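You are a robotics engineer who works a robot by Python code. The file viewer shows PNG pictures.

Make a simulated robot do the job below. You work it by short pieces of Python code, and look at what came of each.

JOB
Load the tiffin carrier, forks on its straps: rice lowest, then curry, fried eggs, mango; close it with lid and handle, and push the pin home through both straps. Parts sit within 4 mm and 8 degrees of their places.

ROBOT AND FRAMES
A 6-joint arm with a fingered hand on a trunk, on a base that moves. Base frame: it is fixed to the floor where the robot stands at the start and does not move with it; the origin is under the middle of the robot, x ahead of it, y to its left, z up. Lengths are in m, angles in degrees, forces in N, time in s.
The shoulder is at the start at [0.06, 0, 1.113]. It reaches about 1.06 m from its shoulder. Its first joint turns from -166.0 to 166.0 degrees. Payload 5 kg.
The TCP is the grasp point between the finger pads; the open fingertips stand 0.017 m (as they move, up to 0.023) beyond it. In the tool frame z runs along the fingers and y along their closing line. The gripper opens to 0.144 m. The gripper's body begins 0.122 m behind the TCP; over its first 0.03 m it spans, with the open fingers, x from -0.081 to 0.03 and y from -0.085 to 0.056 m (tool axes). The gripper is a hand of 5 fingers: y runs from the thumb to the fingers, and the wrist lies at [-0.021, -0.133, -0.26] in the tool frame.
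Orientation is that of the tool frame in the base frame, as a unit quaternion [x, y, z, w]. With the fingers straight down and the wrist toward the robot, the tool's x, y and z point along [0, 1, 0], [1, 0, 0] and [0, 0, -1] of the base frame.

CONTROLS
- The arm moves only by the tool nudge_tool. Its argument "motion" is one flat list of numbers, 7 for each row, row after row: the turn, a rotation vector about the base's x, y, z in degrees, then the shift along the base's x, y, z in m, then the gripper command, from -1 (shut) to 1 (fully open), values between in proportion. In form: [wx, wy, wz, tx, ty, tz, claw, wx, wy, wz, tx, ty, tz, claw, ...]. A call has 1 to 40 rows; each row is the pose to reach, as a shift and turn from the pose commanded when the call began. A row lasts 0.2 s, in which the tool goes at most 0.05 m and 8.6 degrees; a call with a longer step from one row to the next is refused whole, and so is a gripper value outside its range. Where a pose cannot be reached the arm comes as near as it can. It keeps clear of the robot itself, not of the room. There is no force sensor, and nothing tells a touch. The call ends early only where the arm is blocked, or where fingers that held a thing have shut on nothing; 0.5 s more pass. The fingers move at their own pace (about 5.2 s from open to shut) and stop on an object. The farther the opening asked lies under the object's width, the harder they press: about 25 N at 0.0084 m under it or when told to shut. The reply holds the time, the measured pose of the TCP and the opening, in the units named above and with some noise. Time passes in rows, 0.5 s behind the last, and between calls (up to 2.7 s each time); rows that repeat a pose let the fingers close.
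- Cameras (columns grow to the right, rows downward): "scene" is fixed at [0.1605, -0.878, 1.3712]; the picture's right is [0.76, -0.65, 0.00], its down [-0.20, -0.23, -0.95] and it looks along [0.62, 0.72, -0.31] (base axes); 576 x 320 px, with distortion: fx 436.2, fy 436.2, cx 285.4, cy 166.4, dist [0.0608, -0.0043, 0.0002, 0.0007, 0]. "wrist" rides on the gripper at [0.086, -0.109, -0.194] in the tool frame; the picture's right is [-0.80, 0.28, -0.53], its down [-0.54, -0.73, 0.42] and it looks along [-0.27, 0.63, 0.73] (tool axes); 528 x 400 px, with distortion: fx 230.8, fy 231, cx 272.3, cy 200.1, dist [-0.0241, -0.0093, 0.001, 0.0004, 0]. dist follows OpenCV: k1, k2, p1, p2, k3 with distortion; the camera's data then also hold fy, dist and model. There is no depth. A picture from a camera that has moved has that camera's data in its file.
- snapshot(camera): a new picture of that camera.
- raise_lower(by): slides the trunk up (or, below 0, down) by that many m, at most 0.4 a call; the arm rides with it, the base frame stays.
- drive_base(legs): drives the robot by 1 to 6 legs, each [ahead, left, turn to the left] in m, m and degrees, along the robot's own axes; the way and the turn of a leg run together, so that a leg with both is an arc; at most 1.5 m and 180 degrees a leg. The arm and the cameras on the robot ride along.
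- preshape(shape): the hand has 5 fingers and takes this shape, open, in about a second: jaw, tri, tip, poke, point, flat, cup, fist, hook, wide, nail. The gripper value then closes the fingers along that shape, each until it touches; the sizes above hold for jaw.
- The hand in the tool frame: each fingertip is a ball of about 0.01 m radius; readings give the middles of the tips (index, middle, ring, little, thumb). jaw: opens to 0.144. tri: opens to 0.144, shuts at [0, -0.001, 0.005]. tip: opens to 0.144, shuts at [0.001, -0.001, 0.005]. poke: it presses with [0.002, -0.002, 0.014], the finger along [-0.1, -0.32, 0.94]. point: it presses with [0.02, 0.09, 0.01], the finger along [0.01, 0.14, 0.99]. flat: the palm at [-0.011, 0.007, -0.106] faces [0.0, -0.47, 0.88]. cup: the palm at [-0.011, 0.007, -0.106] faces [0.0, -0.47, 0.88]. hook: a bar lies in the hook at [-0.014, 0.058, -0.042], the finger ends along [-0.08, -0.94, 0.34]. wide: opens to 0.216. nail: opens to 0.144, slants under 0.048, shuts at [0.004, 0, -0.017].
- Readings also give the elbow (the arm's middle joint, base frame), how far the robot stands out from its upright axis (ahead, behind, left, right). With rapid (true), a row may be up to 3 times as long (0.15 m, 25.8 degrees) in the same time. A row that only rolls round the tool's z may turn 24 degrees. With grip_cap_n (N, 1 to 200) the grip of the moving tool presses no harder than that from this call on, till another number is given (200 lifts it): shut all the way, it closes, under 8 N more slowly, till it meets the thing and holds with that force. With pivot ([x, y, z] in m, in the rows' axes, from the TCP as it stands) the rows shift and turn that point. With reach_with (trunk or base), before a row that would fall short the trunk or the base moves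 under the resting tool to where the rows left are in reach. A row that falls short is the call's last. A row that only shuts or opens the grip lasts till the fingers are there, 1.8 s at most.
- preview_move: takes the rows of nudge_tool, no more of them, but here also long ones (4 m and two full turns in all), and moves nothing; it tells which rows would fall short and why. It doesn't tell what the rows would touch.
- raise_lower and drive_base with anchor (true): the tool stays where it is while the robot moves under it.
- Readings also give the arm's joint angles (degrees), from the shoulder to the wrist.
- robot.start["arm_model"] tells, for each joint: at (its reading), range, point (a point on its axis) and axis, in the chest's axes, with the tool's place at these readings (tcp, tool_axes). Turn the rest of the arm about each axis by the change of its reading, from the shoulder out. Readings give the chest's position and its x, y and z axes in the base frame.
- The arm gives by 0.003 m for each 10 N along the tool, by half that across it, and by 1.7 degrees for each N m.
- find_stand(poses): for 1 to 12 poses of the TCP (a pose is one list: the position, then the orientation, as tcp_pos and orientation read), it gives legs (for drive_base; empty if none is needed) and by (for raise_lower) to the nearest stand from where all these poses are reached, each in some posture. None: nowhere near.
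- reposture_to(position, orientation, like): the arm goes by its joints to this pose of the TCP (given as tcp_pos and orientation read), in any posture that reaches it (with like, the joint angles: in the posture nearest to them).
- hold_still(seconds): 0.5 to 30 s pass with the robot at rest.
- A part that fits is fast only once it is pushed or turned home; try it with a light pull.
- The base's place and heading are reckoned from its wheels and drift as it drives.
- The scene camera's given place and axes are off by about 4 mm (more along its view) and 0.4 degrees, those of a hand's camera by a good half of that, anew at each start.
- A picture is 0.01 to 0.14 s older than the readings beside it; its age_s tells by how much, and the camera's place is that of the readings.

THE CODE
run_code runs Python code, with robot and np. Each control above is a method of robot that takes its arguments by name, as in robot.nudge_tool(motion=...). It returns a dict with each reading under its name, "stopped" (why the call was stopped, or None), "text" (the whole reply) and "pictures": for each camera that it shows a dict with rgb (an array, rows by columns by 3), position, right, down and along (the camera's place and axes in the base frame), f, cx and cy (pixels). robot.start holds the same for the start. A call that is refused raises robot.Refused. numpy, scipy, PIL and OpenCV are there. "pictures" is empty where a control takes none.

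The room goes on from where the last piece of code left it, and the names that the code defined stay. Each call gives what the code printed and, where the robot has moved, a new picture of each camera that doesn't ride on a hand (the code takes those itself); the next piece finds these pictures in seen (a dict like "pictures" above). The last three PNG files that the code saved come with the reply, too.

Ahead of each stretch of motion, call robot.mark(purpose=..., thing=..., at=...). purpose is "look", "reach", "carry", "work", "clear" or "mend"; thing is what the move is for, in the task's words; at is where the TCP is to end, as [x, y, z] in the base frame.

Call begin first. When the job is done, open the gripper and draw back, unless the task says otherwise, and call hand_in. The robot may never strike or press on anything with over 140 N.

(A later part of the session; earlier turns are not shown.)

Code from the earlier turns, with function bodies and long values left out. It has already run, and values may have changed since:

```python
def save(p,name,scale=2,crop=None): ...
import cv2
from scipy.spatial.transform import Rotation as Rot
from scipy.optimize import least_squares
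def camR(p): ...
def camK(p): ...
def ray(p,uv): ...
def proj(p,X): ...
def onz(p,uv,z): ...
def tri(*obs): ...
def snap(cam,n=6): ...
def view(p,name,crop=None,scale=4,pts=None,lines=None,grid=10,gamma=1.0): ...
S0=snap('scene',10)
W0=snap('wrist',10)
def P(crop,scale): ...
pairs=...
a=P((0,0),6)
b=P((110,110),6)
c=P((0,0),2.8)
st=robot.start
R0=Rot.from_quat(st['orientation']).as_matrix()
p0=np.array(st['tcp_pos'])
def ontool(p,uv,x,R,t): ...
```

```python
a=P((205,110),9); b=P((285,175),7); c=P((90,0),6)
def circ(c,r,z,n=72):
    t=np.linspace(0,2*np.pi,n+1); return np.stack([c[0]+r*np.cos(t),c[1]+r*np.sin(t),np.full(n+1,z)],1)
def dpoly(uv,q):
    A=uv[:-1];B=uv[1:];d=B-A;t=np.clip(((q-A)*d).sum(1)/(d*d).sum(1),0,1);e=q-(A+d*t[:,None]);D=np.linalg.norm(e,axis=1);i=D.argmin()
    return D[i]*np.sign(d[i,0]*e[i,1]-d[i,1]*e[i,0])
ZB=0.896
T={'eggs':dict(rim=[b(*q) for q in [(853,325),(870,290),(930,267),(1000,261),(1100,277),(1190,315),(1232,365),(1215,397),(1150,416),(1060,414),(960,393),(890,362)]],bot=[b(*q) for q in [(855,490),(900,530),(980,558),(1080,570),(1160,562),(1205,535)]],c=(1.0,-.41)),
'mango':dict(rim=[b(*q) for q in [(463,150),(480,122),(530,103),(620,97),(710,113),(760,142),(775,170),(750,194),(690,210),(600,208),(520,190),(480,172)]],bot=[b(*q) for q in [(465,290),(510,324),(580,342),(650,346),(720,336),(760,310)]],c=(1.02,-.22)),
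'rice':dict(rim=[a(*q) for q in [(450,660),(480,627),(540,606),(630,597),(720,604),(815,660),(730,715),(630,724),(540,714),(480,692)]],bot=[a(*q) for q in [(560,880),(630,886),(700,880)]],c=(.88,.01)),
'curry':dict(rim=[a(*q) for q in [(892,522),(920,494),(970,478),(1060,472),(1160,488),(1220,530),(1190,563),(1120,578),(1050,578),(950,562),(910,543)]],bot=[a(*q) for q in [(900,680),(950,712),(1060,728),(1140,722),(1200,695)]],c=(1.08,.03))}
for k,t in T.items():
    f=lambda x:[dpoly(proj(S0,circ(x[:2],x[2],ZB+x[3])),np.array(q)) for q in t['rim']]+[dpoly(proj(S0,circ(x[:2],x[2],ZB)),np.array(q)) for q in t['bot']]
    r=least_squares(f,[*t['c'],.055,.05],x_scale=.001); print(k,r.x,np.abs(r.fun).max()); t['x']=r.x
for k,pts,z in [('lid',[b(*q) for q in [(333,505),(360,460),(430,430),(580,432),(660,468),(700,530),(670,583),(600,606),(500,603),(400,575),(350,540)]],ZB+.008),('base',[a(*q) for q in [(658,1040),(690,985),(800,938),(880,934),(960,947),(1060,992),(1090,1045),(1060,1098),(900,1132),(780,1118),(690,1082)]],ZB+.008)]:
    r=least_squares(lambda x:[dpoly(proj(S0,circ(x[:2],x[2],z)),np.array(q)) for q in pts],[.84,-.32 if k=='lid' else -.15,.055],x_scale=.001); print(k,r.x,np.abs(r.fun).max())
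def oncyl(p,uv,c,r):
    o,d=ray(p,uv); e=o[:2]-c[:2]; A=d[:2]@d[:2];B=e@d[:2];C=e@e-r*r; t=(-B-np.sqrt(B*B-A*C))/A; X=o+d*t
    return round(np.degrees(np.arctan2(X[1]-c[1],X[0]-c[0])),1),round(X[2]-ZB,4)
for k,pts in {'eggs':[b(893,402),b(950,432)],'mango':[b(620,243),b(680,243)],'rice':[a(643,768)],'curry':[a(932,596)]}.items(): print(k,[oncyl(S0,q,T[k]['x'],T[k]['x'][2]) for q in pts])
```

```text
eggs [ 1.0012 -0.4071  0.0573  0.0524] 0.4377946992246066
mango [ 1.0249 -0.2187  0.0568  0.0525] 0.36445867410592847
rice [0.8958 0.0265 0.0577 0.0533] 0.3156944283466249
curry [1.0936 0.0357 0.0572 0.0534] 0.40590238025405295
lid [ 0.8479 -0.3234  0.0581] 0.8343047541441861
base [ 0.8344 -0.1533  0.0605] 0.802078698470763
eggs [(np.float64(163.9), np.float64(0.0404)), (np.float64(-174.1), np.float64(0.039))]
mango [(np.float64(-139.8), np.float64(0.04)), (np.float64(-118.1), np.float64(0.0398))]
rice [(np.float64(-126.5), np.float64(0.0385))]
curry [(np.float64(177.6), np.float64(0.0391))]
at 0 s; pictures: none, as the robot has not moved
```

```python
AM=st['arm_model']; JI=[0,1,3,4,5,6]
q_at=np.array(AM['at'])[JI]; Jp=np.array(AM['point'])[JI]; Ja=np.array(AM['axis'])[JI]; Ja/=np.linalg.norm(Ja,axis=1)[:,None]; Jr=np.array(AM['range'])[JI]
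def fk(q,chest):
    R=Rot.from_euler('z',chest[3],degrees=True).as_matrix(); t=np.array(chest[:3],float); pts=[]
    for i in range(6):
        pts.append(R@Jp[i]+t)
        Ri=Rot.from_rotvec(Ja[i]*np.radians(q[i]-q_at[i])).as_matrix(); t=t+R@(Jp[i]-Ri@Jp[i]); R=R@Ri
    return R@np.array(AM['tcp'])+t, R@np.array(AM['tool_axes']).T, np.array(pts)
def ik(p,R,q0,chest):
    def f(q):
        pp,RR,_=fk(q,chest); return np.r_[(pp-p)*1000,Rot.from_matrix(RR@R.T).as_rotvec()*300]
    r=least_squares(f,np.clip(q0,Jr[:,0]+.1,Jr[:,1]-.1),bounds=(Jr[:,0],Jr[:,1]),max_nfev=60); return r.x,np.linalg.norm(r.fun)
def Rz(d): return Rot.from_euler('z',d,degrees=True).as_matrix()
RD=np.array([[0,1,0],[1,0,0],[0,0,-1.]]).T
def ori(phi,alpha=0,beta=0):
    # phi: azimuth of the side the hand leans to (tool -x); alpha lean about closing line; beta lean toward the thumb side
    return Rz(phi+90)@Rot.from_euler('y',-beta,degrees=True).as_matrix()@Rot.from_euler('x',alpha,degrees=True).as_matrix()@RD
print(ori(-90,50)@[0,0,-1],ori(-90,0,20)@[0,0,-1])
from scipy.spatial.transform import Slerp
def chain(poses,chest,q,verbose=True):
    p,R,_=fk(q,chest); out=[]
    for name,p1,R1 in poses:
        sl=Slerp([0,1],Rot.from_matrix([R,R1])); em=0
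        for s in np.linspace(0,1,7)[1:]:
            q,e=ik(p+(np.array(p1)-p)*s,sl(s).as_matrix(),q,chest); em=max(em,e)
        p,R=np.array(p1),R1
        if verbose: print(f'{name:12s}',q.round(0),round(em,1),'j4,j5,j6 at',fk(q,chest)[2][3:].round(2).tolist())
    return q
C=np.array([.834,-.153])
poses=[('rice td',[.896,.026,.94],ori(-150)),('rice set',[.9,.1,.94],ori(-190)),('rice tilt',[.9,.1,.94],ori(-155,48)),('top',[*C,1.22],ori(-96,48)),('low',[*C,.945],ori(-96,48)),('top',[*C,1.22],ori(-96,48)),
('curry',[1.094,.036,.94],ori(-168,48)),('top',[*C,1.22],ori(-96,48)),('eggs',[1.001,-.407,.94],ori(-178,48)),('top',[*C,1.22],ori(-96,48)),('mango t',[1.025,-.219,.94],ori(-120,48)),('mango',[1.025,-.219,.94],ori(-129)),('top td',[*C,1.22],ori(-96)),('lid',[.848,-.323,.92],ori(-96)),('handle',[.758,-.055,.95],ori(-92)),('pin',[.73,-.375,.915],ori(-100)),('pin0',[.81,-.37,1.14],ori(-96))]
for ch in [(.25,-.15,1.1138,-11),(.21,-.2,1.1138,-11)]:
    print(ch); chain(poses,ch,q_at.copy())
```

```text
[ 0.     -0.766   0.6428] [-0.342   0.      0.9397]
(0.25, -0.15, 1.1138, -11)
rice td      [-41.  31.  92. -63.  75.  91.] 0.0 j4,j5,j6 at [[0.61, 0.01, 1.36], [0.81, 0.13, 1.2], [0.83, 0.09, 1.14]]
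rice set     [-45.  54.  53. -68. 122.  94.] 0.0 j4,j5,j6 at [[0.68, 0.09, 1.29], [0.9, 0.23, 1.2], [0.89, 0.19, 1.14]]
rice tilt    [-52.  25. 115. -98.  56. 172.] 27.8 j4,j5,j6 at [[0.54, 0.03, 1.34], [0.67, 0.15, 1.12], [0.72, 0.13, 1.08]]
top          [ 15.  -4. 113. -98. -70. 167.] 27.0 j4,j5,j6 at [[0.44, -0.23, 1.47], [0.68, -0.35, 1.38], [0.73, -0.31, 1.34]]
low          [ 15.  21. 127. -73. -59. 116.] 0.0 j4,j5,j6 at [[0.55, -0.28, 1.34], [0.68, -0.35, 1.1], [0.73, -0.31, 1.07]]
top          [ 15.  -4. 113. -98. -70. 167.] 0.0 j4,j5,j6 at [[0.44, -0.23, 1.47], [0.68, -0.35, 1.38], [0.73, -0.31, 1.34]]
curry        [-38.  46.  84. -94.  57. 163.] 14.0 j4,j5,j6 at [[0.67, 0.03, 1.28], [0.86, 0.12, 1.1], [0.91, 0.09, 1.06]]
top          [ 15.  -4. 113. -98. -70. 167.] 14.0 j4,j5,j6 at [[0.44, -0.23, 1.47], [0.68, -0.35, 1.38], [0.73, -0.31, 1.34]]
eggs         [  3.  30. 112.  67. -34.  32.] 0.0 j4,j5,j6 at [[0.62, -0.24, 1.32], [0.79, -0.28, 1.1], [0.83, -0.32, 1.06]]
top          [ 15.  -4. 113. -98. -70. 167.] 0.0 j4,j5,j6 at [[0.44, -0.23, 1.47], [0.68, -0.35, 1.38], [0.73, -0.31, 1.34]]
mango t      [  8.  34. 106. -59. -35. 116.] 0.0 j4,j5,j6 at [[0.64, -0.27, 1.31], [0.81, -0.33, 1.1], [0.86, -0.32, 1.06]]
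mango        [-12.  34.  88. -52.  41.  59.] 79.8 j4,j5,j6 at [[0.67, -0.16, 1.35], [0.91, -0.15, 1.2], [0.94, -0.18, 1.14]]
top td       [-11. -10. 104. -20.  58.  -7.] 0.0 j4,j5,j6 at [[0.42, -0.16, 1.5], [0.7, -0.16, 1.48], [0.74, -0.16, 1.42]]
lid          [ 12.  14. 122.  47.  15. -67.] 0.0 j4,j5,j6 at [[0.53, -0.26, 1.38], [0.71, -0.33, 1.18], [0.76, -0.33, 1.12]]
handle       [-27.  -5. 140. -52.  17.  57.] 0.0 j4,j5,j6 at [[0.43, -0.13, 1.41], [0.62, -0.07, 1.21], [0.67, -0.07, 1.15]]
pin          [ 26.   4. 136.  65.  19. -95.] 0.0 j4,j5,j6 at [[0.45, -0.27, 1.39], [0.6, -0.37, 1.18], [0.64, -0.38, 1.12]]
pin0         [ 20.  -3. 108.   9.  50. -49.] 0.0 j4,j5,j6 at [[0.44, -0.24, 1.47], [0.68, -0.38, 1.4], [0.72, -0.38, 1.34]]
(0.21, -0.2, 1.1138, -11)
rice td      [-43.  40.  77. -64.  82.  86.] 0.0 j4,j5,j6 at [[0.6, -0.0, 1.33], [0.81, 0.13, 1.2], [0.83, 0.09, 1.14]]
rice set     [-46.  77.  12. -94. 154.  63.] 8.1 j4,j5,j6 at [[0.66, 0.07, 1.2], [0.89, 0.23, 1.2], [0.89, 0.19, 1.14]]
rice tilt    [-56.  88.   2. -93. 115.  98.] 183.2 j4,j5,j6 at [[0.61, 0.13, 1.13], [0.81, 0.33, 1.13], [0.85, 0.29, 1.09]]
top          [  5.  59.   2.  -4. 131. -35.] 269.1 j4,j5,j6 at [[0.67, -0.32, 1.36], [0.91, -0.39, 1.49], [0.93, -0.35, 1.44]]
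low          [  8.  90.   2.  16. 114. -50.] 239.6 j4,j5,j6 at [[0.73, -0.37, 1.11], [0.99, -0.46, 1.1], [1.01, -0.4, 1.06]]
top          [  5.  59.   2.  -4. 131. -35.] 238.6 j4,j5,j6 at [[0.67, -0.32, 1.36], [0.91, -0.39, 1.49], [0.93, -0.35, 1.44]]
curry        [-42.  89.   2. -82.  90. 111.] 218.9 j4,j5,j6 at [[0.69, 0.04, 1.12], [0.93, 0.18, 1.11], [0.97, 0.14, 1.07]]
top          [  5.  59.   2.  -4. 131. -35.] 218.9 j4,j5,j6 at [[0.67, -0.32, 1.36], [0.91, -0.39, 1.49], [0.93, -0.35, 1.44]]
eggs         [ -7.  84.   2. -68.  91.  84.] 240.6 j4,j5,j6 at [[0.75, -0.24, 1.16], [1.03, -0.26, 1.17], [1.05, -0.31, 1.12]]
top          [  5.  59.   2.  -4. 131. -35.] 240.6 j4,j5,j6 at [[0.67, -0.32, 1.36], [0.91, -0.39, 1.49], [0.93, -0.35, 1.44]]
mango t      [  5.  87.   2.  18.  77. -11.] 191.4 j4,j5,j6 at [[0.74, -0.35, 1.13], [1.0, -0.43, 1.14], [1.04, -0.39, 1.09]]
mango        [-16.  81.   2. -56.  99.  15.] 157.7 j4,j5,j6 at [[0.75, -0.16, 1.19], [1.02, -0.14, 1.23], [1.04, -0.17, 1.16]]
top td       [-18.  52.   2. -61. 138. -45.] 146.8 j4,j5,j6 at [[0.65, -0.17, 1.41], [0.87, -0.14, 1.58], [0.9, -0.15, 1.51]]
lid          [  4.  80.   2. -29. 110. -47.] 216.2 j4,j5,j6 at [[0.73, -0.34, 1.19], [1.0, -0.41, 1.23], [1.01, -0.4, 1.17]]
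handle       [-32.  76.   2. -60. 128. -26.] 268.6 j4,j5,j6 at [[0.71, -0.04, 1.23], [0.96, 0.06, 1.28], [0.97, 0.04, 1.21]]
pin          [ 15.  80.   2. -32. 123. -61.] 301.1 j4,j5,j6 at [[0.7, -0.42, 1.19], [0.95, -0.55, 1.23], [0.95, -0.53, 1.16]]
pin0         [ 11.  59.   2. -40. 133. -63.] 271.9 j4,j5,j6 at [[0.66, -0.36, 1.36], [0.89, -0.45, 1.49], [0.91, -0.45, 1.43]]
at 0 s; pictures: none, as the robot has not moved
```

```python
def fkJ(q,chest):
    R=Rz(chest[3]); t=np.array(chest[:3],float); pts=[];ax=[]
    for i in range(6):
        pts.append(R@Jp[i]+t); ax.append(R@Ja[i])
        Ri=cv2.Rodrigues(Ja[i]*np.radians(q[i]-q_at[i]))[0]; t=t+R@(Jp[i]-Ri@Jp[i]); R=R@Ri
    p=R@np.array(AM['tcp'])+t; pts=np.array(pts); ax=np.array(ax)
    return p,R@np.array(AM['tool_axes']).T,pts,np.r_[np.cross(ax,p-pts).T,ax.T*.3]
def ik2(p,R,q,chest):
    q=q.copy()
    for it in range(25):
        pp,RR,pts,J=fkJ(q,chest); e=np.r_[p-pp,cv2.Rodrigues(R@RR.T)[0].ravel()*.3]
        if np.linalg.norm(e)<3e-4: break
        dq=np.degrees(J.T@np.linalg.solve(J@J.T+1e-4*np.eye(6),e)); dq*=min(1,15/np.abs(dq).max()); q=np.clip(q+dq,Jr[:,0],Jr[:,1])
    return q,np.linalg.norm(e)*1000,pts
STR=np.array([[x,y,z] for x,y in [(.84,-.093),(.828,-.214)] for z in np.linspace(.9,1.155,12)])
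def evalchain(poses,chest,verbose=False):
    q=q_at.copy(); p,R,_=fk(q,chest); res=[]
    for name,p1,R1 in poses:
        sl=Slerp([0,1],Rot.from_matrix([R,R1])); L=[]
        for s in np.linspace(0,1,9)[1:]:
            q,e,pts=ik2(p+(np.array(p1)-p)*s,sl(s).as_matrix(),q,chest)
            arm=np.concatenate([np.linspace(pts[i],pts[i+1],8) for i in range(1,5)])
            cl=np.linalg.norm(arm[:,None]-STR[None],axis=2).min()
            L.append([e,q[4],np.minimum(q-Jr[:,0],Jr[:,1]-q).min(),cl])
        L=np.array(L); res.append([L[:,0].max(),*L[:,1:].min(0)]); p,R=np.array(p1),R1
        if verbose: print(f'{name:10s}',q.round(0),np.round(res[-1],3))
    res=np.array(res); return np.round([res[:,0].max(),*res[:,1:].min(0)],3)
H=1.225
top=('top',[*C,H],ori(-96,48))
poses=[('rice up',[.86,.026,1.2],ori(-95)),('rice td',[.896,.026,.94],ori(-95)),('rice set',[.89,.065,.94],ori(-160)),('rice tilt',[.89,.065,.94],ori(-185,48)),('up',[.87,.03,H],ori(-170,48)),top,('low',[*C,.945],ori(-96,48)),top,('up',[1.,.036,H],ori(-170,48)),
('curry',[1.094,.036,.94],ori(-170,48)),('up',[1.,.036,H],ori(-170,48)),top,('up',[.95,-.407,H],ori(-150,48)),('eggs',[1.001,-.407,.94],ori(-172,48)),('up',[.95,-.407,H],ori(-150,48)),top,('up',[1.0,-.219,H],ori(-129)),('mango',[1.025,-.219,.94],ori(-129)),('up',[1.0,-.219,H],ori(-129)),('top td',[*C,H],ori(-96)),('lid',[.848,-.323,.92],ori(-96)),('top td',[*C,H],ori(-96)),('handle',[.758,-.055,.95],ori(-92)),('top td',[*C,H],ori(-96)),('pin',[.73,-.375,.915],ori(-100)),('pin0',[.81,-.37,1.14],ori(-96))]
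for y in (-.25,-.15,-.05,.05):
  for n in (.2,.27):
    x=(n+.196*y)/.9806
    for z in (.82,.9,.98):
        print(round(x,3),y,z,evalchain(poses,(x,y,z,-11)))
```

```text
0.154 -0.25 0.82 [1017.544   42.857    0.       0.007]
0.154 -0.25 0.9 [109.924  34.214   0.      0.053]
0.154 -0.25 0.98 [881.071  25.997   0.      0.021]
0.225 -0.25 0.82 [1087.503   56.926    0.       0.051]
0.225 -0.25 0.9 [66.411 31.064  0.     0.069]
0.225 -0.25 0.98 [20.138 22.866  0.841  0.08 ]
0.174 -0.15 0.82 [1024.08    34.101    0.       0.054]
0.174 -0.15 0.9 [760.954  25.569   0.      0.06 ]
0.174 -0.15 0.98 [788.214  17.55    0.      0.083]
0.245 -0.15 0.82 [1215.049   65.088    0.       0.084]
0.245 -0.15 0.9 [447.877  21.142   0.      0.081]
0.245 -0.15 0.98 [ 0.276 13.157  7.472  0.087]
0.194 -0.05 0.82 [1038.568   63.564    0.       0.024]
0.194 -0.05 0.9 [82.231 18.53   2.716  0.065]
0.194 -0.05 0.98 [38.612 10.596  1.256  0.077]
0.265 -0.05 0.82 [91.059 23.191  0.     0.061]
0.265 -0.05 0.9 [40.532 12.823  0.     0.072]
0.265 -0.05 0.98 [0.252 5.038 1.855 0.083]
0.214 0.05 0.82 [1013.666   45.358    0.       0.041]
0.214 0.05 0.9 [927.45   47.774   0.      0.057]
0.214 0.05 0.98 [39.436  6.289  3.611  0.069]
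0.285 0.05 0.82 [434.113  23.333   0.      0.038]
0.285 0.05 0.9 [503.773  11.369   0.      0.039]
0.285 0.05 0.98 [0.914 0.993 9.057 0.076]
at 0 s; pictures: none, as the robot has not moved
```

```python
for ch in [(.255,-.15,.98,-11),(.25,-.18,1.0,-11),(.25,-.18,1.04,-11)]:
    print(ch,evalchain(poses,ch,True))
```

```text
rice up    [-34.   3.  75. -41.  83.   6.] [ 0.252 73.836 34.208  0.267]
rice td    [-33.   8. 105. -38.  42.  33.] [ 0.008 41.922 42.01   0.112]
rice set   [-45.  30.  75. -69. 104.  77.] [ 0.111 48.177 43.643  0.13 ]
rice tilt  [-56.  23. 101. -87.  91. 156.] [ 0.012 89.674 16.258  0.237]
up         [-52.  -2.  91. -85.  95. 115.] [ 0.009 91.662 20.545  0.264]
top        [ 16.  -6.  95.  31.  83. -38.] [ 0.193 41.911 36.753  0.232]
low        [ 16.   4. 125.  59.  61. -72.] [ 0.006 61.415 22.469  0.139]
top        [ 16.  -6.  95.  31.  83. -38.] [ 0.007 63.152 24.536  0.139]
up         [-43.  16.  68. -80.  88. 109.] [ 0.214 39.573 43.879  0.213]
curry      [-39.  36.  80. -85.  64. 145.] [ 0.01  64.179 26.848  0.187]
up         [-43.  17.  68. -80.  88. 109.] [ 0.016 66.169 30.645  0.192]
top        [ 16.  -6.  95.  31.  83. -38.] [ 0.261 39.571 43.884  0.213]
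up         [20.  1. 87. 11. 43. 24.] [ 0.071 42.906 51.758  0.245]
eggs       [   6.   15.  111. -103.   20.  166.] [ 0.278 12.611  5.656  0.104]
up         [20.  1. 87. 11. 43. 24.] [ 0.259 12.607 20.756  0.119]
top        [ 16.  -6.  95.  31.  83. -38.] [ 0.052 46.615 51.757  0.236]
up         [-12.  34.  28. -57. 108.  -0.] [ 0.154 75.725 25.7    0.241]
mango      [-12.  26.  81. -46.  56.  41.] [ 0.085 55.689 40.877  0.087]
up         [-12.  34.  28. -57. 108.  -0.] [ 0.123 60.152 25.667  0.11 ]
top td     [-11.  -6.  80. -27.  82. -17.] [ 0.073 81.643 39.776  0.278]
lid        [ 12.   2. 115.  13.  33. -41.] [ 0.026 33.37  31.747  0.118]
top td     [-11.  -6.  80. -27.  82. -17.] [ 0.022 38.321 33.459  0.118]
handle     [-27. -18. 130. -30.  39.  21.] [ 0.024 39.185 16.845  0.168]
top td     [-11.  -6.  80. -27.  82. -17.] [ 0.017 44.194 21.418  0.168]
pin        [ 26. -11. 129.  22.  37. -59.] [ 0.035 36.835 17.93   0.192]
pin0       [ 20.  -4.  91.  -3.  71. -49.] [ 0.013 40.935 21.761  0.237]
(0.255, -0.15, 0.98, -11) [ 0.278 12.607  5.656  0.087]
rice up    [-37.   5.  75. -43.  81.  10.] [ 0.276 71.748 32.248  0.269]
rice td    [-36.  12. 103. -41.  41.  39.] [ 0.008 41.384 43.503  0.112]
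rice set   [-47.  34.  71. -69. 105.  79.] [ 0.103 48.081 45.414  0.13 ]
rice tilt  [-58.  28.  96. -87.  93. 156.] [ 0.014 90.836 15.51   0.237]
up         [-54.   1.  90. -86.  96. 118.] [ 0.008 92.891 19.405  0.264]
top        [ 12.  -8. 100.  33.  77. -35.] [ 0.29  39.152 34.875  0.232]
low        [ 12.   5. 127.  65.  57. -74.] [ 0.007 56.912 20.114  0.139]
top        [ 12.  -8. 100.  33.  77. -35.] [ 0.006 58.197 21.92   0.139]
up         [-46.  20.  67. -82.  90. 111.] [ 0.263 37.233 41.448  0.213]
curry      [-41.  40.  76. -85.  66. 146.] [ 0.011 66.267 26.432  0.182]
up         [-46.  20.  67. -82.  90. 111.] [ 0.016 68.172 29.865  0.188]
top        [ 12.  -8. 100.  33.  77. -35.] [ 0.246 37.232 41.456  0.213]
up         [16. -1. 92.  9. 38. 29.] [ 0.09  38.112 47.247  0.245]
eggs       [   3.   17.  113. -109.   24.  172.] [ 1.296 13.06   0.     0.104]
up         [16. -1. 92.  9. 38. 29.] [ 0.231 13.049 10.221  0.119]
top        [ 12.  -8. 100.  33.  77. -35.] [ 0.058 41.436 47.247  0.236]
up         [-15.  31.  35. -56. 103.   6.] [ 0.121 70.4   32.978  0.241]
mango      [-15.  28.  81. -48.  55.  46.] [ 0.23  55.437 45.001  0.09 ]
up         [-15.  31.  35. -56. 103.   6.] [ 0.284 59.699 33.207  0.113]
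top td     [-15.  -6.  84. -29.  78. -11.] [ 0.18  78.458 44.546  0.278]
lid        [  8.   2. 118.  12.  29. -35.] [ 0.042 28.713 29.152  0.118]
top td     [-15.  -6.  84. -29.  78. -11.] [ 0.029 33.937 30.83   0.118]
handle     [-32. -14. 130. -35.  37.  31.] [ 0.028 37.333 16.975  0.168]
top td     [-15.  -6.  84. -29.  78. -11.] [ 0.019 42.106 21.128  0.168]
pin        [ 21. -11. 133.  22.  31. -54.] [ 0.072 31.451 14.267  0.192]
pin0       [ 16.  -6.  95.  -3.  66. -44.] [ 0.02  35.763 17.991  0.237]
(0.25, -0.18, 1.0, -11) [ 1.296 13.049  0.     0.09 ]
rice up    [-37.   3.  83. -41.  74.  15.] [ 0.274 67.735 29.836  0.273]
rice td    [-36.  14. 106. -44.  36.  46.] [ 0.012 36.194 40.689  0.112]
rice set   [-47.  36.  75. -66. 100.  84.] [ 0.119 43.231 42.6    0.13 ]
rice tilt  [-58.  31.  98. -87.  90. 162.] [ 0.013 87.237 10.276  0.237]
up         [-54.   1.  95. -86.  92. 124.] [ 0.007 89.793 13.893  0.264]
top        [ 12.  -8. 105.  37.  73. -39.] [ 0.29  32.966 29.045  0.232]
low        [ 12.  10. 128.  71.  56. -81.] [ 0.007 56.051 18.673  0.139]
top        [ 12.  -8. 105.  37.  73. -39.] [ 0.007 56.768 19.896  0.139]
up         [-46.  19.  73. -82.  85. 118.] [ 0.28  31.004 35.744  0.213]
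curry      [-41.  43.  77. -87.  64. 151.] [ 0.009 64.437 21.219  0.182]
up         [-46.  19.  73. -82.  85. 118.] [ 0.012 66.069 24.404  0.19 ]
top        [ 12.  -8. 105.  37.  73. -39.] [ 0.172 31.003 35.741  0.213]
up         [16. -1. 98. 14. 32. 27.] [ 0.139 32.003 41.572  0.245]
eggs       [   3.   21.  114. -121.   25.  172.] [69.241  9.046  0.     0.105]
up         [16. -1. 98. 14. 32. 27.] [36.375  9.04   0.     0.119]
top        [ 12.  -8. 105.  37.  73. -39.] [ 0.08  35.823 41.572  0.236]
up         [-15.  26.  49. -52.  92.  15.] [ 0.137 64.005 46.349  0.241]
mango      [-15.  30.  84. -50.  51.  51.] [ 0.041 50.727 55.272  0.092]
up         [-15.  26.  49. -52.  92.  15.] [ 0.066 54.66  47.383  0.116]
top td     [-15.  -8.  91. -27.  71.  -8.] [ 0.043 71.405 55.704  0.278]
lid        [  8.   5. 120.  18.  22. -39.] [ 0.093 22.497 26.535  0.118]
top td     [-15.  -8.  91. -27.  71.  -8.] [ 0.054 27.433 27.609  0.118]
handle     [-32. -11. 133. -39.  31.  39.] [ 0.055 30.772 13.551  0.168]
top td     [-15.  -8.  91. -27.  71.  -8.] [ 0.036 35.484 17.226  0.168]
pin        [ 21.  -8. 136.  32.  25. -61.] [ 0.164 25.106 11.402  0.192]
pin0       [ 16.  -6. 101.   0.  60. -43.] [ 0.041 29.297 14.724  0.237]
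(0.25, -0.18, 1.04, -11) [69.241  9.04   0.     0.092]
at 0 s; pictures: none, as the robot has not moved
```

```python
c=P((0,0),2.8)
pts=[c(*q) for q in [(0,705),(110,717),(190,756),(252,826),(273,920),(252,1030),(193,1118)]]
for z in (.1,.2,.25,.3,.35):
    X=np.array([onz(W0,q,z) for q in pts]); print(z,np.hypot(X[:,0],X[:,1]),np.degrees(np.arctan2(X[:,1],X[:,0])).round())
```

```text
0.1 [0.3658 0.3513 0.3348 0.3229 0.3172 0.3217 0.3157] [  40.   19.   -2.  -28.  -54.  -80. -100.]
0.2 [0.3359 0.3325 0.326  0.3225 0.3204 0.3226 0.3121] [ 35.  14.  -6. -30. -54. -78. -97.]
0.25 [0.3218 0.324  0.3221 0.3225 0.322  0.3232 0.3107] [ 33.  12.  -8. -31. -54. -77. -95.]
0.3 [0.3085 0.3161 0.3187 0.3227 0.3236 0.3238 0.3097] [ 30.   9. -10. -32. -54. -76. -93.]
0.35 [0.296  0.3089 0.3157 0.3229 0.3252 0.3246 0.3089] [ 27.   6. -12. -34. -55. -75. -92.]
at 0 s; pictures: none, as the robot has not moved
```

```python
robot.mark(purpose='reach',thing='rice tin',at=[.896,.026,.94])
r=robot.drive_base(legs=[[0.25,-0.15,0]]); print(r['text'])
r=robot.raise_lower(by=-0.14); print(r['text'])
last=r
VW={'W0':W0}; W0['tcp']=(p0,R0)
def pose(r=None):
    r=r or last; return np.array(r['tcp_pos']),Rot.from_quat(r['orientation']).as_matrix()
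def wsnap(name,n=10):
    p=snap('wrist',n); p['tcp']=pose(); VW[name]=p; return p
W1=wsnap('W1'); view(W1,'w.png',None,2.8,grid=20)
```

```text
t: 2.1
tcp_pos: [0.5545, -0.5346, 1.227]
orientation: [0.705, 0.709, 0.001, -0.001]
finger_gap: 0.1435
shape: jaw
fingertips: [[0.0086, 0.0812, 0.0055], [-0.0156, 0.0825, 0.006], [-0.0387, 0.0833, -0.0005], [-0.0606, 0.0795, -0.0261], [-0.0003, -0.0828, 0.003]]
joint angles: [74.8, -4.4, 0.0, 97.3, 8.1, 94.1, -107.7]
elbow: [0.3103, -0.1592, 1.47]
trunk travel left (down, up): [-0.522, 0.068]
robot x, y, heading: [0.2498, -0.1491, 0.3]
stands out: [0.411, 0.319, 0.319, 0.477]
chest position: [0.248, -0.1497, 1.1129]
chest axes: [[1.0, 0.0077, 0.0003], [-0.0077, 1.0, 0.0003], [-0.0003, -0.0003, 1.0]]
t: 4.4
tcp_pos: [0.5557, -0.5344, 1.0883]
orientation: [0.705, 0.709, 0.001, -0.001]
finger_gap: 0.1435
shape: jaw
fingertips: [[0.0086, 0.0812, 0.0055], [-0.0156, 0.0825, 0.006], [-0.0387, 0.0833, -0.0005], [-0.0606, 0.0795, -0.0261], [-0.0003, -0.0828, 0.003]]
joint angles: [74.9, -4.5, 0.0, 97.3, 8.1, 94.0, -107.7]
elbow: [0.3102, -0.161, 1.3338]
trunk travel left (down, up): [-0.382, 0.208]
robot x, y, heading: [0.2498, -0.1491, 0.3]
stands out: [0.412, 0.319, 0.319, 0.477]
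chest position: [0.2487, -0.1502, 0.9732]
chest axes: [[1.0, 0.0077, 0.0], [-0.0077, 1.0, 0.0005], [0.0, -0.0005, 1.0]]
at 4 s; pictures: scene, w.png
```

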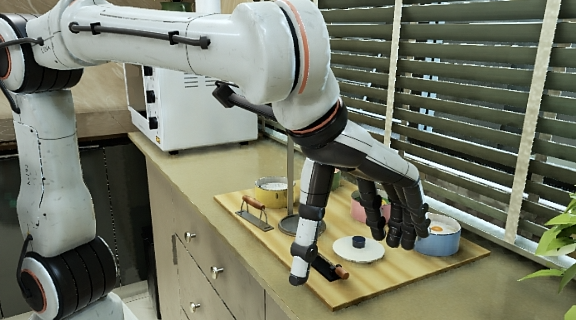

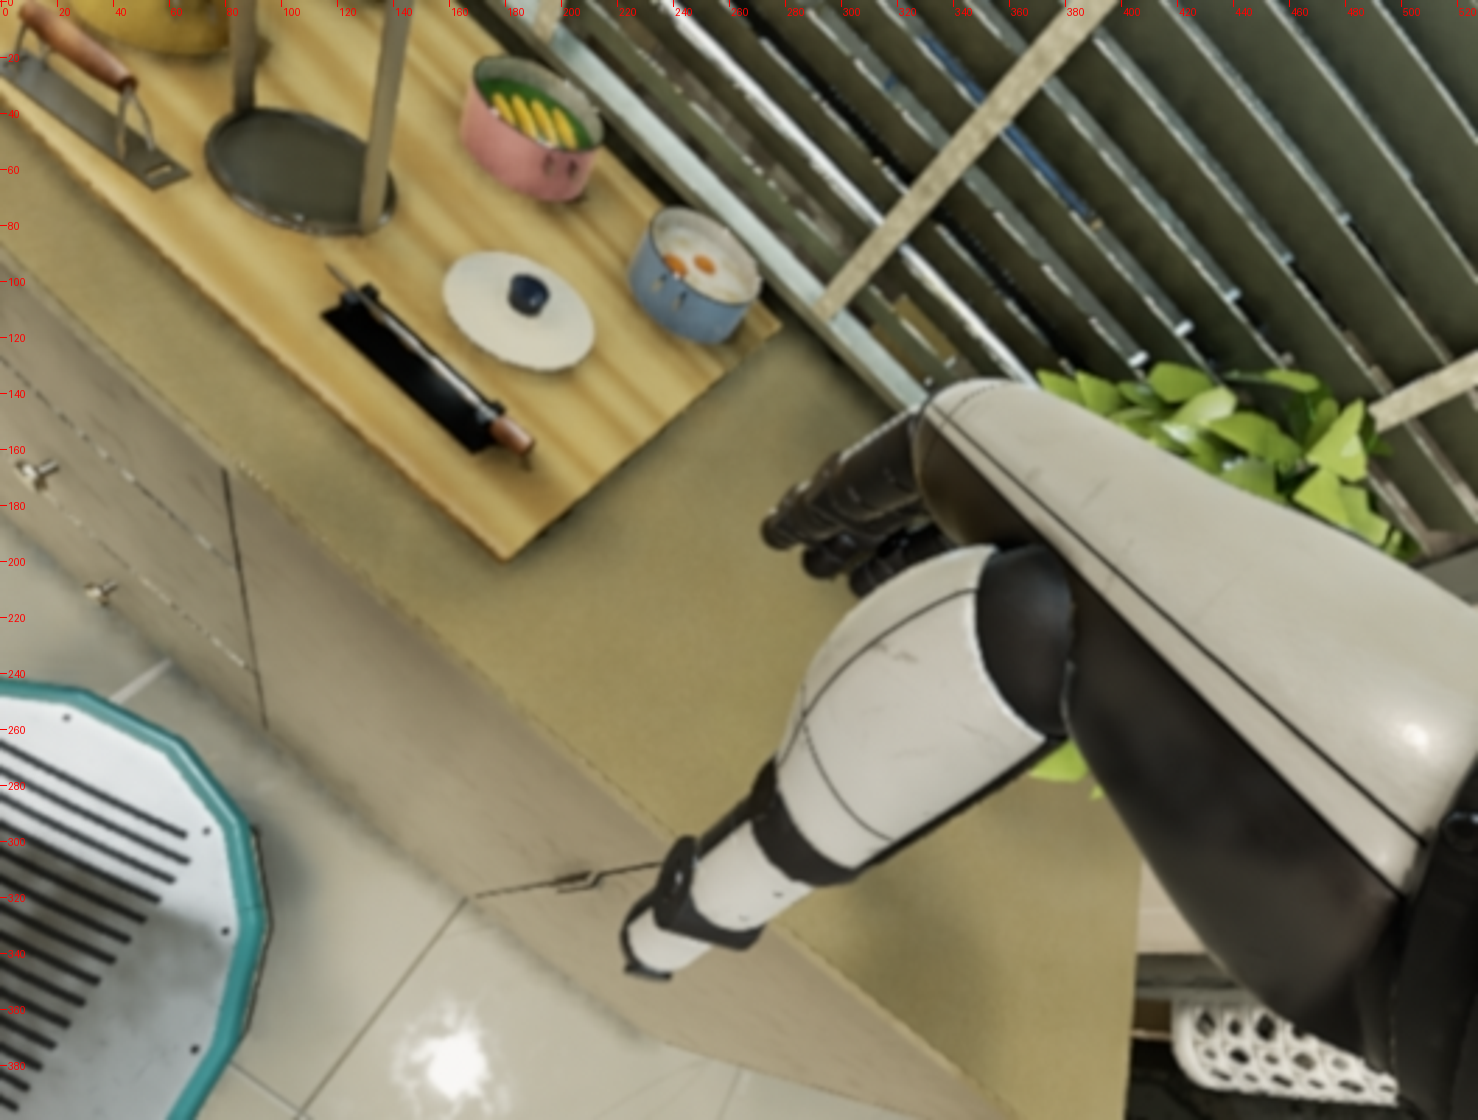

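```python
from scipy.ndimage import gaussian_filter1d
qs=[robot.snapshot(camera='wrist')['pictures']['wrist'] for _ in range(5)]
print([q['position'] for q in qs])
cmd={'p':np.array([.5551,-.5345,1.0875]),'R':ori(-89.67),'g':1.0}
def G(gap): return float(np.clip(gap/0.072-1,-1,1))
def rows_for(wps,g=None,v=0.04,w=7.0,blend=0.025,ramp=2.0):
    P_=[cmd['p']]+[np.array(p,float) for p,_ in wps]; R_=[cmd['R']]
    for _,R in wps: R_.append(R_[-1] if R is None else R)
    Rr=Rot.from_matrix(R_)
    d=[max(np.linalg.norm(P_[i+1]-P_[i])/v,np.degrees((Rr[i+1]*Rr[i].inv()).magnitude())/w,1e-3) for i in range(len(wps))]
    s=np.r_[0,np.cumsum(d)]; N=1201; ss=np.linspace(0,s[-1],N)
    X=np.stack([np.interp(ss,s,np.array(P_)[:,k]) for k in range(3)],1); Q=Slerp(s,Rr)(np.clip(ss,0,s[-1])).as_quat()
    for i in range(1,N):
        if Q[i]@Q[i-1]<0: Q[i]*=-1
    Y=np.c_[X,Q]
    if len(wps)>1 and blend>0:
        Z=np.r_[2*Y[0]-Y[:0:-1],Y,2*Y[-1]-Y[-2::-1]]; Y=gaussian_filter1d(Z,min(blend/v/s[-1]*N,N/5),axis=0)[N-1:2*N-1]
    n=max(1,int(np.ceil(s[-1]+min(ramp,s[-1])))); t=np.linspace(0,n,n*20+1); rp=max(min(ramp,n/2),1e-3)
    vel=np.minimum(1,np.minimum(t,n-t)/rp); u=np.r_[0,np.cumsum((vel[1:]+vel[:-1])/2)]; u=(u/u[-1])[20::20]
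    g=cmd['g'] if g is None else g; rows=[]; path=[]
    for ui in u:
        y=np.array([np.interp(ui*s[-1],ss,Y[:,k]) for k in range(7)]); R=Rot.from_quat(y[3:]).as_matrix()
        rows.append([*np.degrees(Rot.from_matrix(R@cmd['R'].T).as_rotvec()),*(y[:3]-cmd['p']),g]); path.append((y[:3],R))
    return rows,path
def chest(): return (*last['chest position'],0.35)
def check(wps,**k):
    rows,path=rows_for(wps,**k); q=np.array(last['joint angles'])[JI]; L=[]
    for p,R in path:
        q2,e,pts=ik2(p,R,q,chest()); arm=np.concatenate([np.linspace(pts[i],pts[i+1],8) for i in range(1,5)])
        L.append([e,np.abs(q2-q).max(),q2[4],np.minimum(q2-Jr[:,0],Jr[:,1]-q2).min(),np.linalg.norm(arm[:,None]-STR[None],axis=2).min(),np.linalg.norm(p+R@[.086,-.109,-.194]-STR,axis=1).min()]); q=q2
    L=np.array(L); print('rows',len(rows),'err,dq',L[:,:2].max(0),'j5,lim,arm,cam',L[:,2:].min(0),'q',q.round())
    return rows,path
def report():
    p,R=pose(); print('t',last['t'],'stop',last['stopped'],'tcp',p,'err mm',((p-cmd['p'])*1000).round(1),'rot',np.degrees(Rot.from_matrix(R@cmd['R'].T).as_rotvec()).round(2),'gap',last['finger_gap'],'q',last['joint angles'],'chest',last['chest position'][2])
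def go(wps,g=None,hold=0,cap=None,**k):
    global last
    rows,path=rows_for(wps,g,**k); rows+= [rows[-1]]*hold
    assert len(rows)<=40,len(rows)
    kw={} if cap is None else {'grip_cap_n':cap}
    last=robot.nudge_tool(motion=[float(x) for r in rows for x in r],**kw)
    cmd.update(p=path[-1][0],R=path[-1][1],g=rows[-1][6]); report()
    if last['stopped']: print(last['text']); raise RuntimeError('stopped')
def grip(g,n=1,cap=None):
    global last
    kw={} if cap is None else {'grip_cap_n':cap}
    last=robot.nudge_tool(motion=[0,0,0,0,0,0,g]*n,**kw); cmd['g']=g; report(); print(last['fingertips'])
last=robot.preshape(shape='tri'); print(last['text'])
S1=snap('scene'); S1['tcp']=pose(); view(S1,'s1.png',(200,50,460,300),5,gamma=.6)
go([([.68,-.36,1.17],ori(-92))])
W2=wsnap('W2'); view(W2,'w.png',None,2.8,grid=20)
```

```text
[array([ 0.4464, -0.4491,  1.2818]), array([ 0.4464, -0.4491,  1.2818]), array([ 0.4464, -0.4491,  1.2818]), array([ 0.4464, -0.4491,  1.2818]), array([ 0.4464, -0.4491,  1.2818])]
t: 5.3
tcp_pos: [0.5555, -0.5345, 1.0881]
orientation: [0.705, 0.709, 0.0, 0.0]
finger_gap: 0.1423
shape: tri
fingertips: [[0.0119, 0.0813, 0.004], [-0.0132, 0.0822, 0.0058], [-0.0361, -0.0106, -0.0708], [-0.052, -0.0121, -0.0802], [-0.0003, -0.0828, 0.003]]
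joint angles: [74.9, -4.5, 0.0, 97.4, 8.2, 93.9, -107.7]
elbow: [0.3102, -0.161, 1.3338]
trunk travel left (down, up): [-0.382, 0.208]
robot x, y, heading: [0.2498, -0.1492, 0.3]
stands out: [0.412, 0.319, 0.319, 0.477]
chest position: [0.2487, -0.1502, 0.9732]
chest axes: [[1.0, 0.0077, 0.0], [-0.0077, 1.0, 0.0005], [0.0, -0.0005, 1.0]]
t 7.3 stop None tcp [ 0.6797 -0.3597  1.1691] err mm [-0.3  0.3 -0.9] rot [-0.07  0.41 -0.11] gap 0.1423 q [43.9, -17.4, 0.0, 97.6, -0.5, 85.8, -68.2] chest 0.9728
at 7 s; pictures: scene, s1.png, w.png
```

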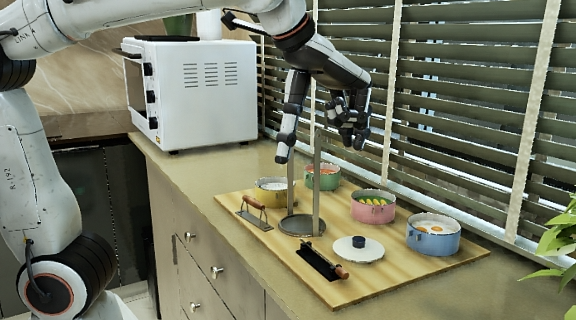

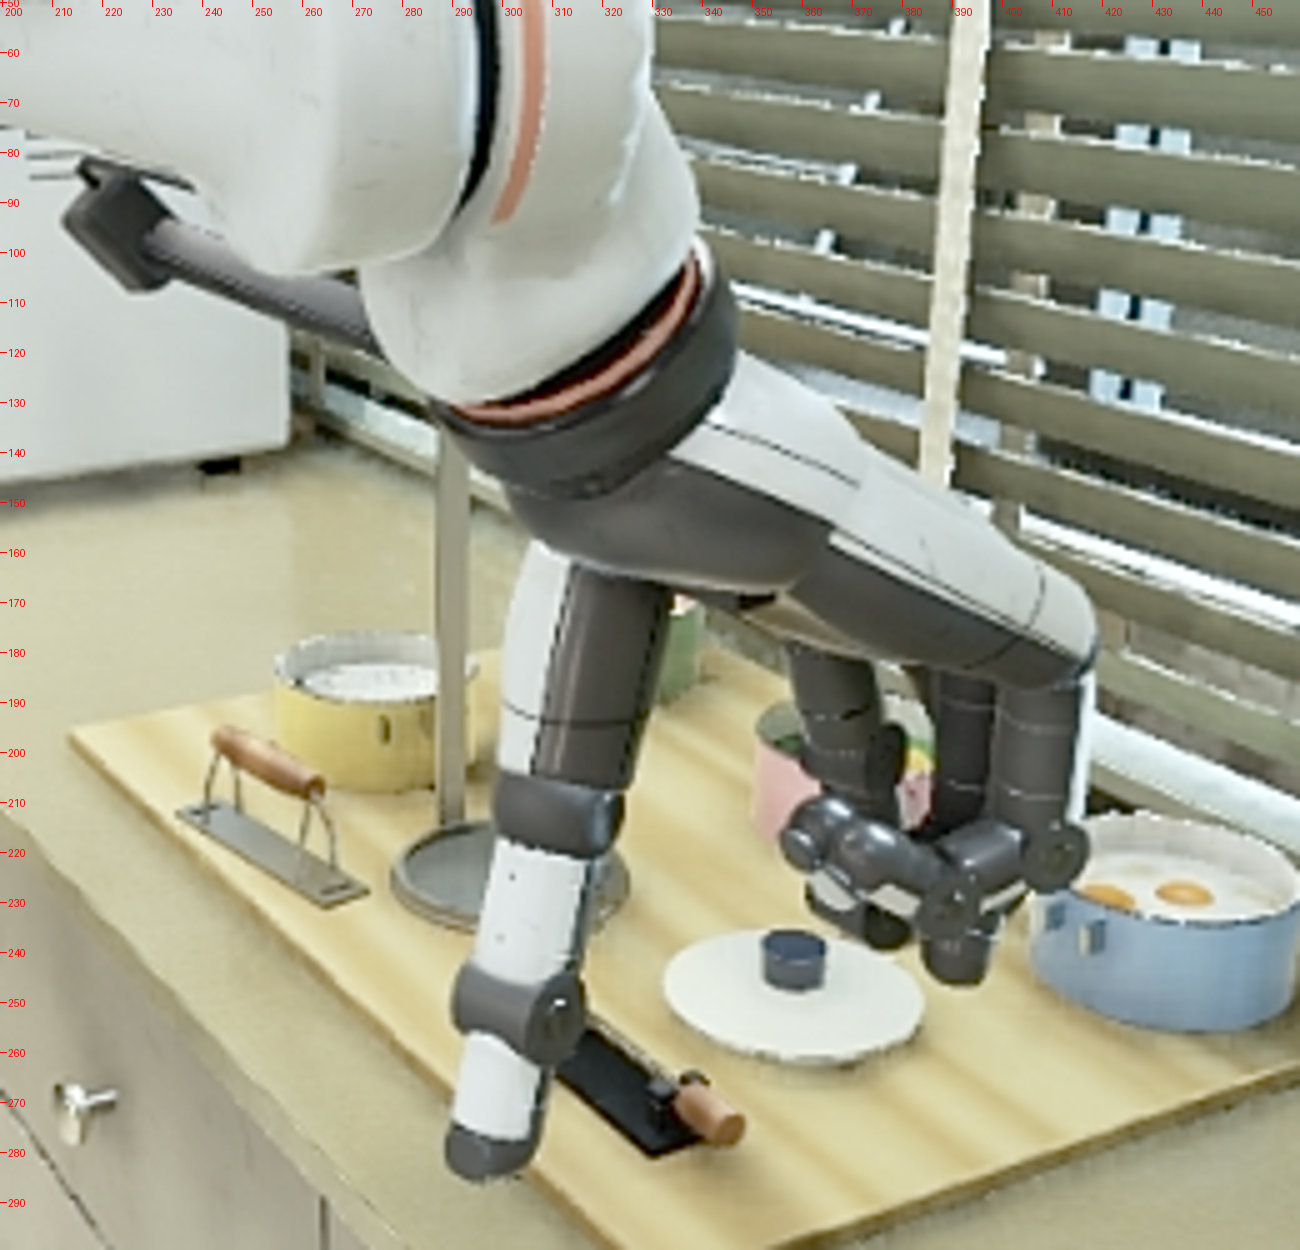

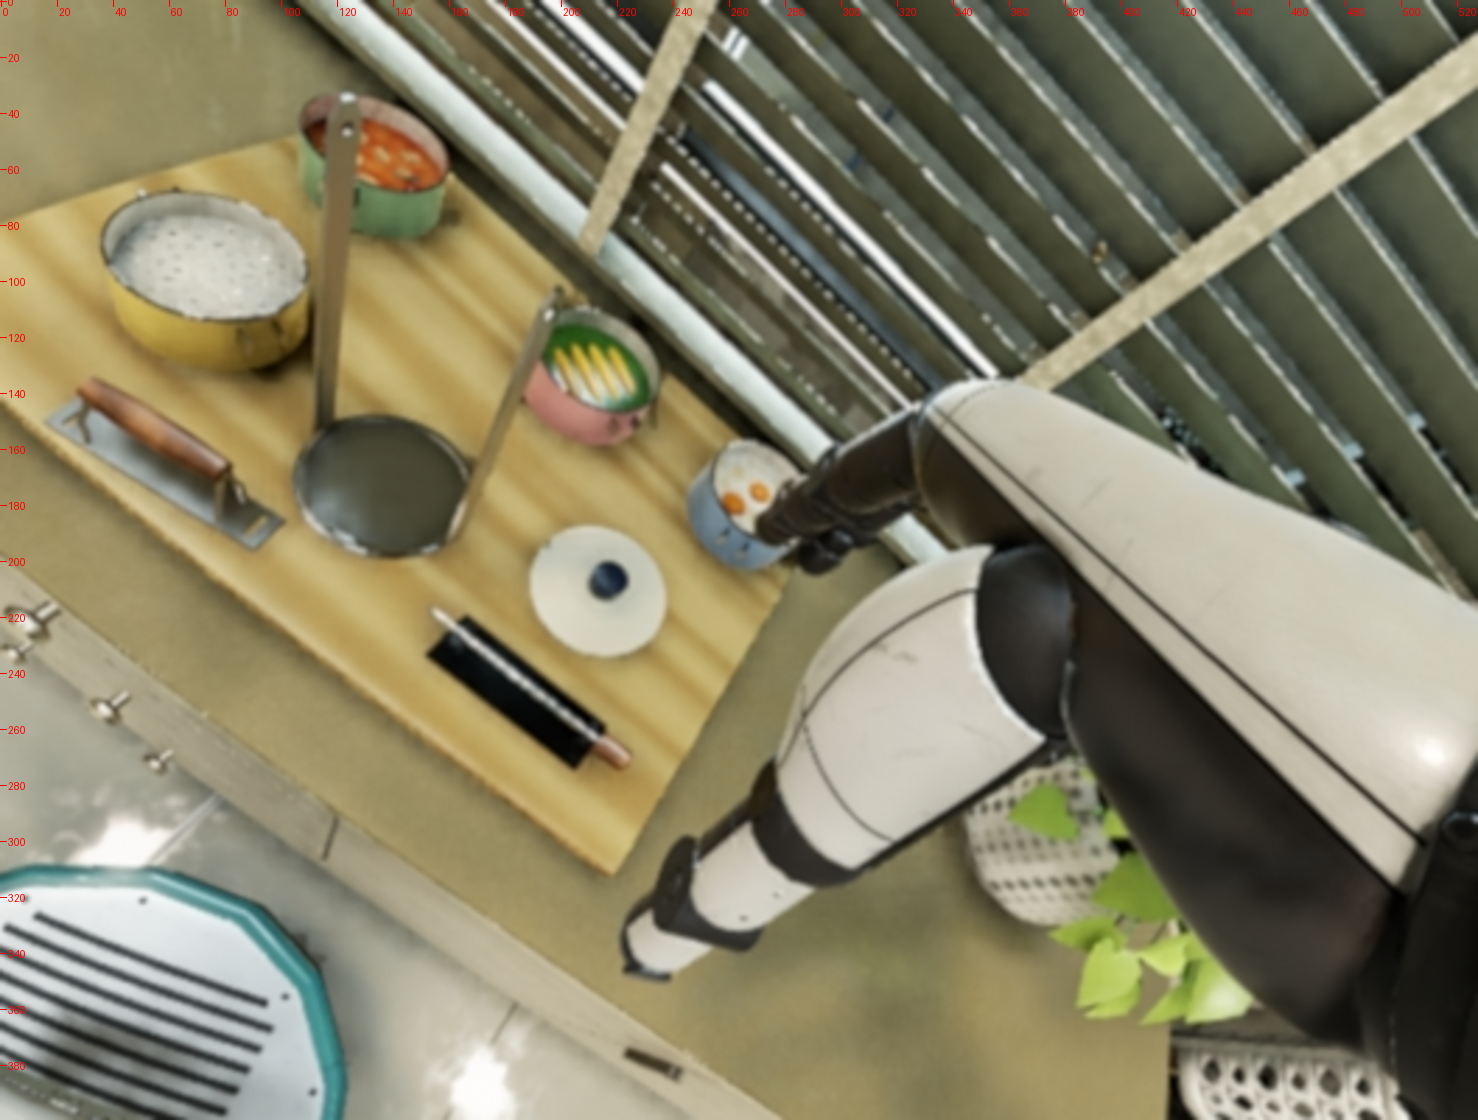

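```python
S2=snap('scene'); S2['tcp']=pose(); S2['tips']=last['fingertips']
last=robot.preshape(shape='jaw')
go([([.79,-.19,1.225],ori(-94))])
W3=wsnap('W3'); view(W3,'w.png',(0,0,400,400),3.5,grid=20)
S3=snap('scene'); S3['tcp']=pose(); S3['tips']=last['fingertips']
view(W2,'w2.png',(0,20,260,320),5)
for k,p in VW.items():
    t,R=p['tcp']; print(k,R.T@(p['position']-t),np.degrees(Rot.from_matrix(R.T@camR(p)).as_rotvec()))
```

```text
t 10.9 stop None tcp [ 0.7894 -0.1898  1.2258] err mm [-0.6  0.2  0.8] rot [0.17 0.16 0.35] gap 0.1441 q [9.4, -11.1, 0.0, 84.0, -20.5, 83.4, -29.3] chest 0.9728
W0 [ 0.0854 -0.1078 -0.193 ] [-34.9281  46.0315 142.2257]
W1 [ 0.0865 -0.1088 -0.1933] [-35.0915  45.8345 142.1127]
W2 [ 0.0884 -0.108  -0.1939] [-35.0821  45.7531 142.1664]
W3 [ 0.0875 -0.1081 -0.192 ] [-34.9614  45.8923 142.329 ]
at 11 s; pictures: scene, w.png, w2.png
```

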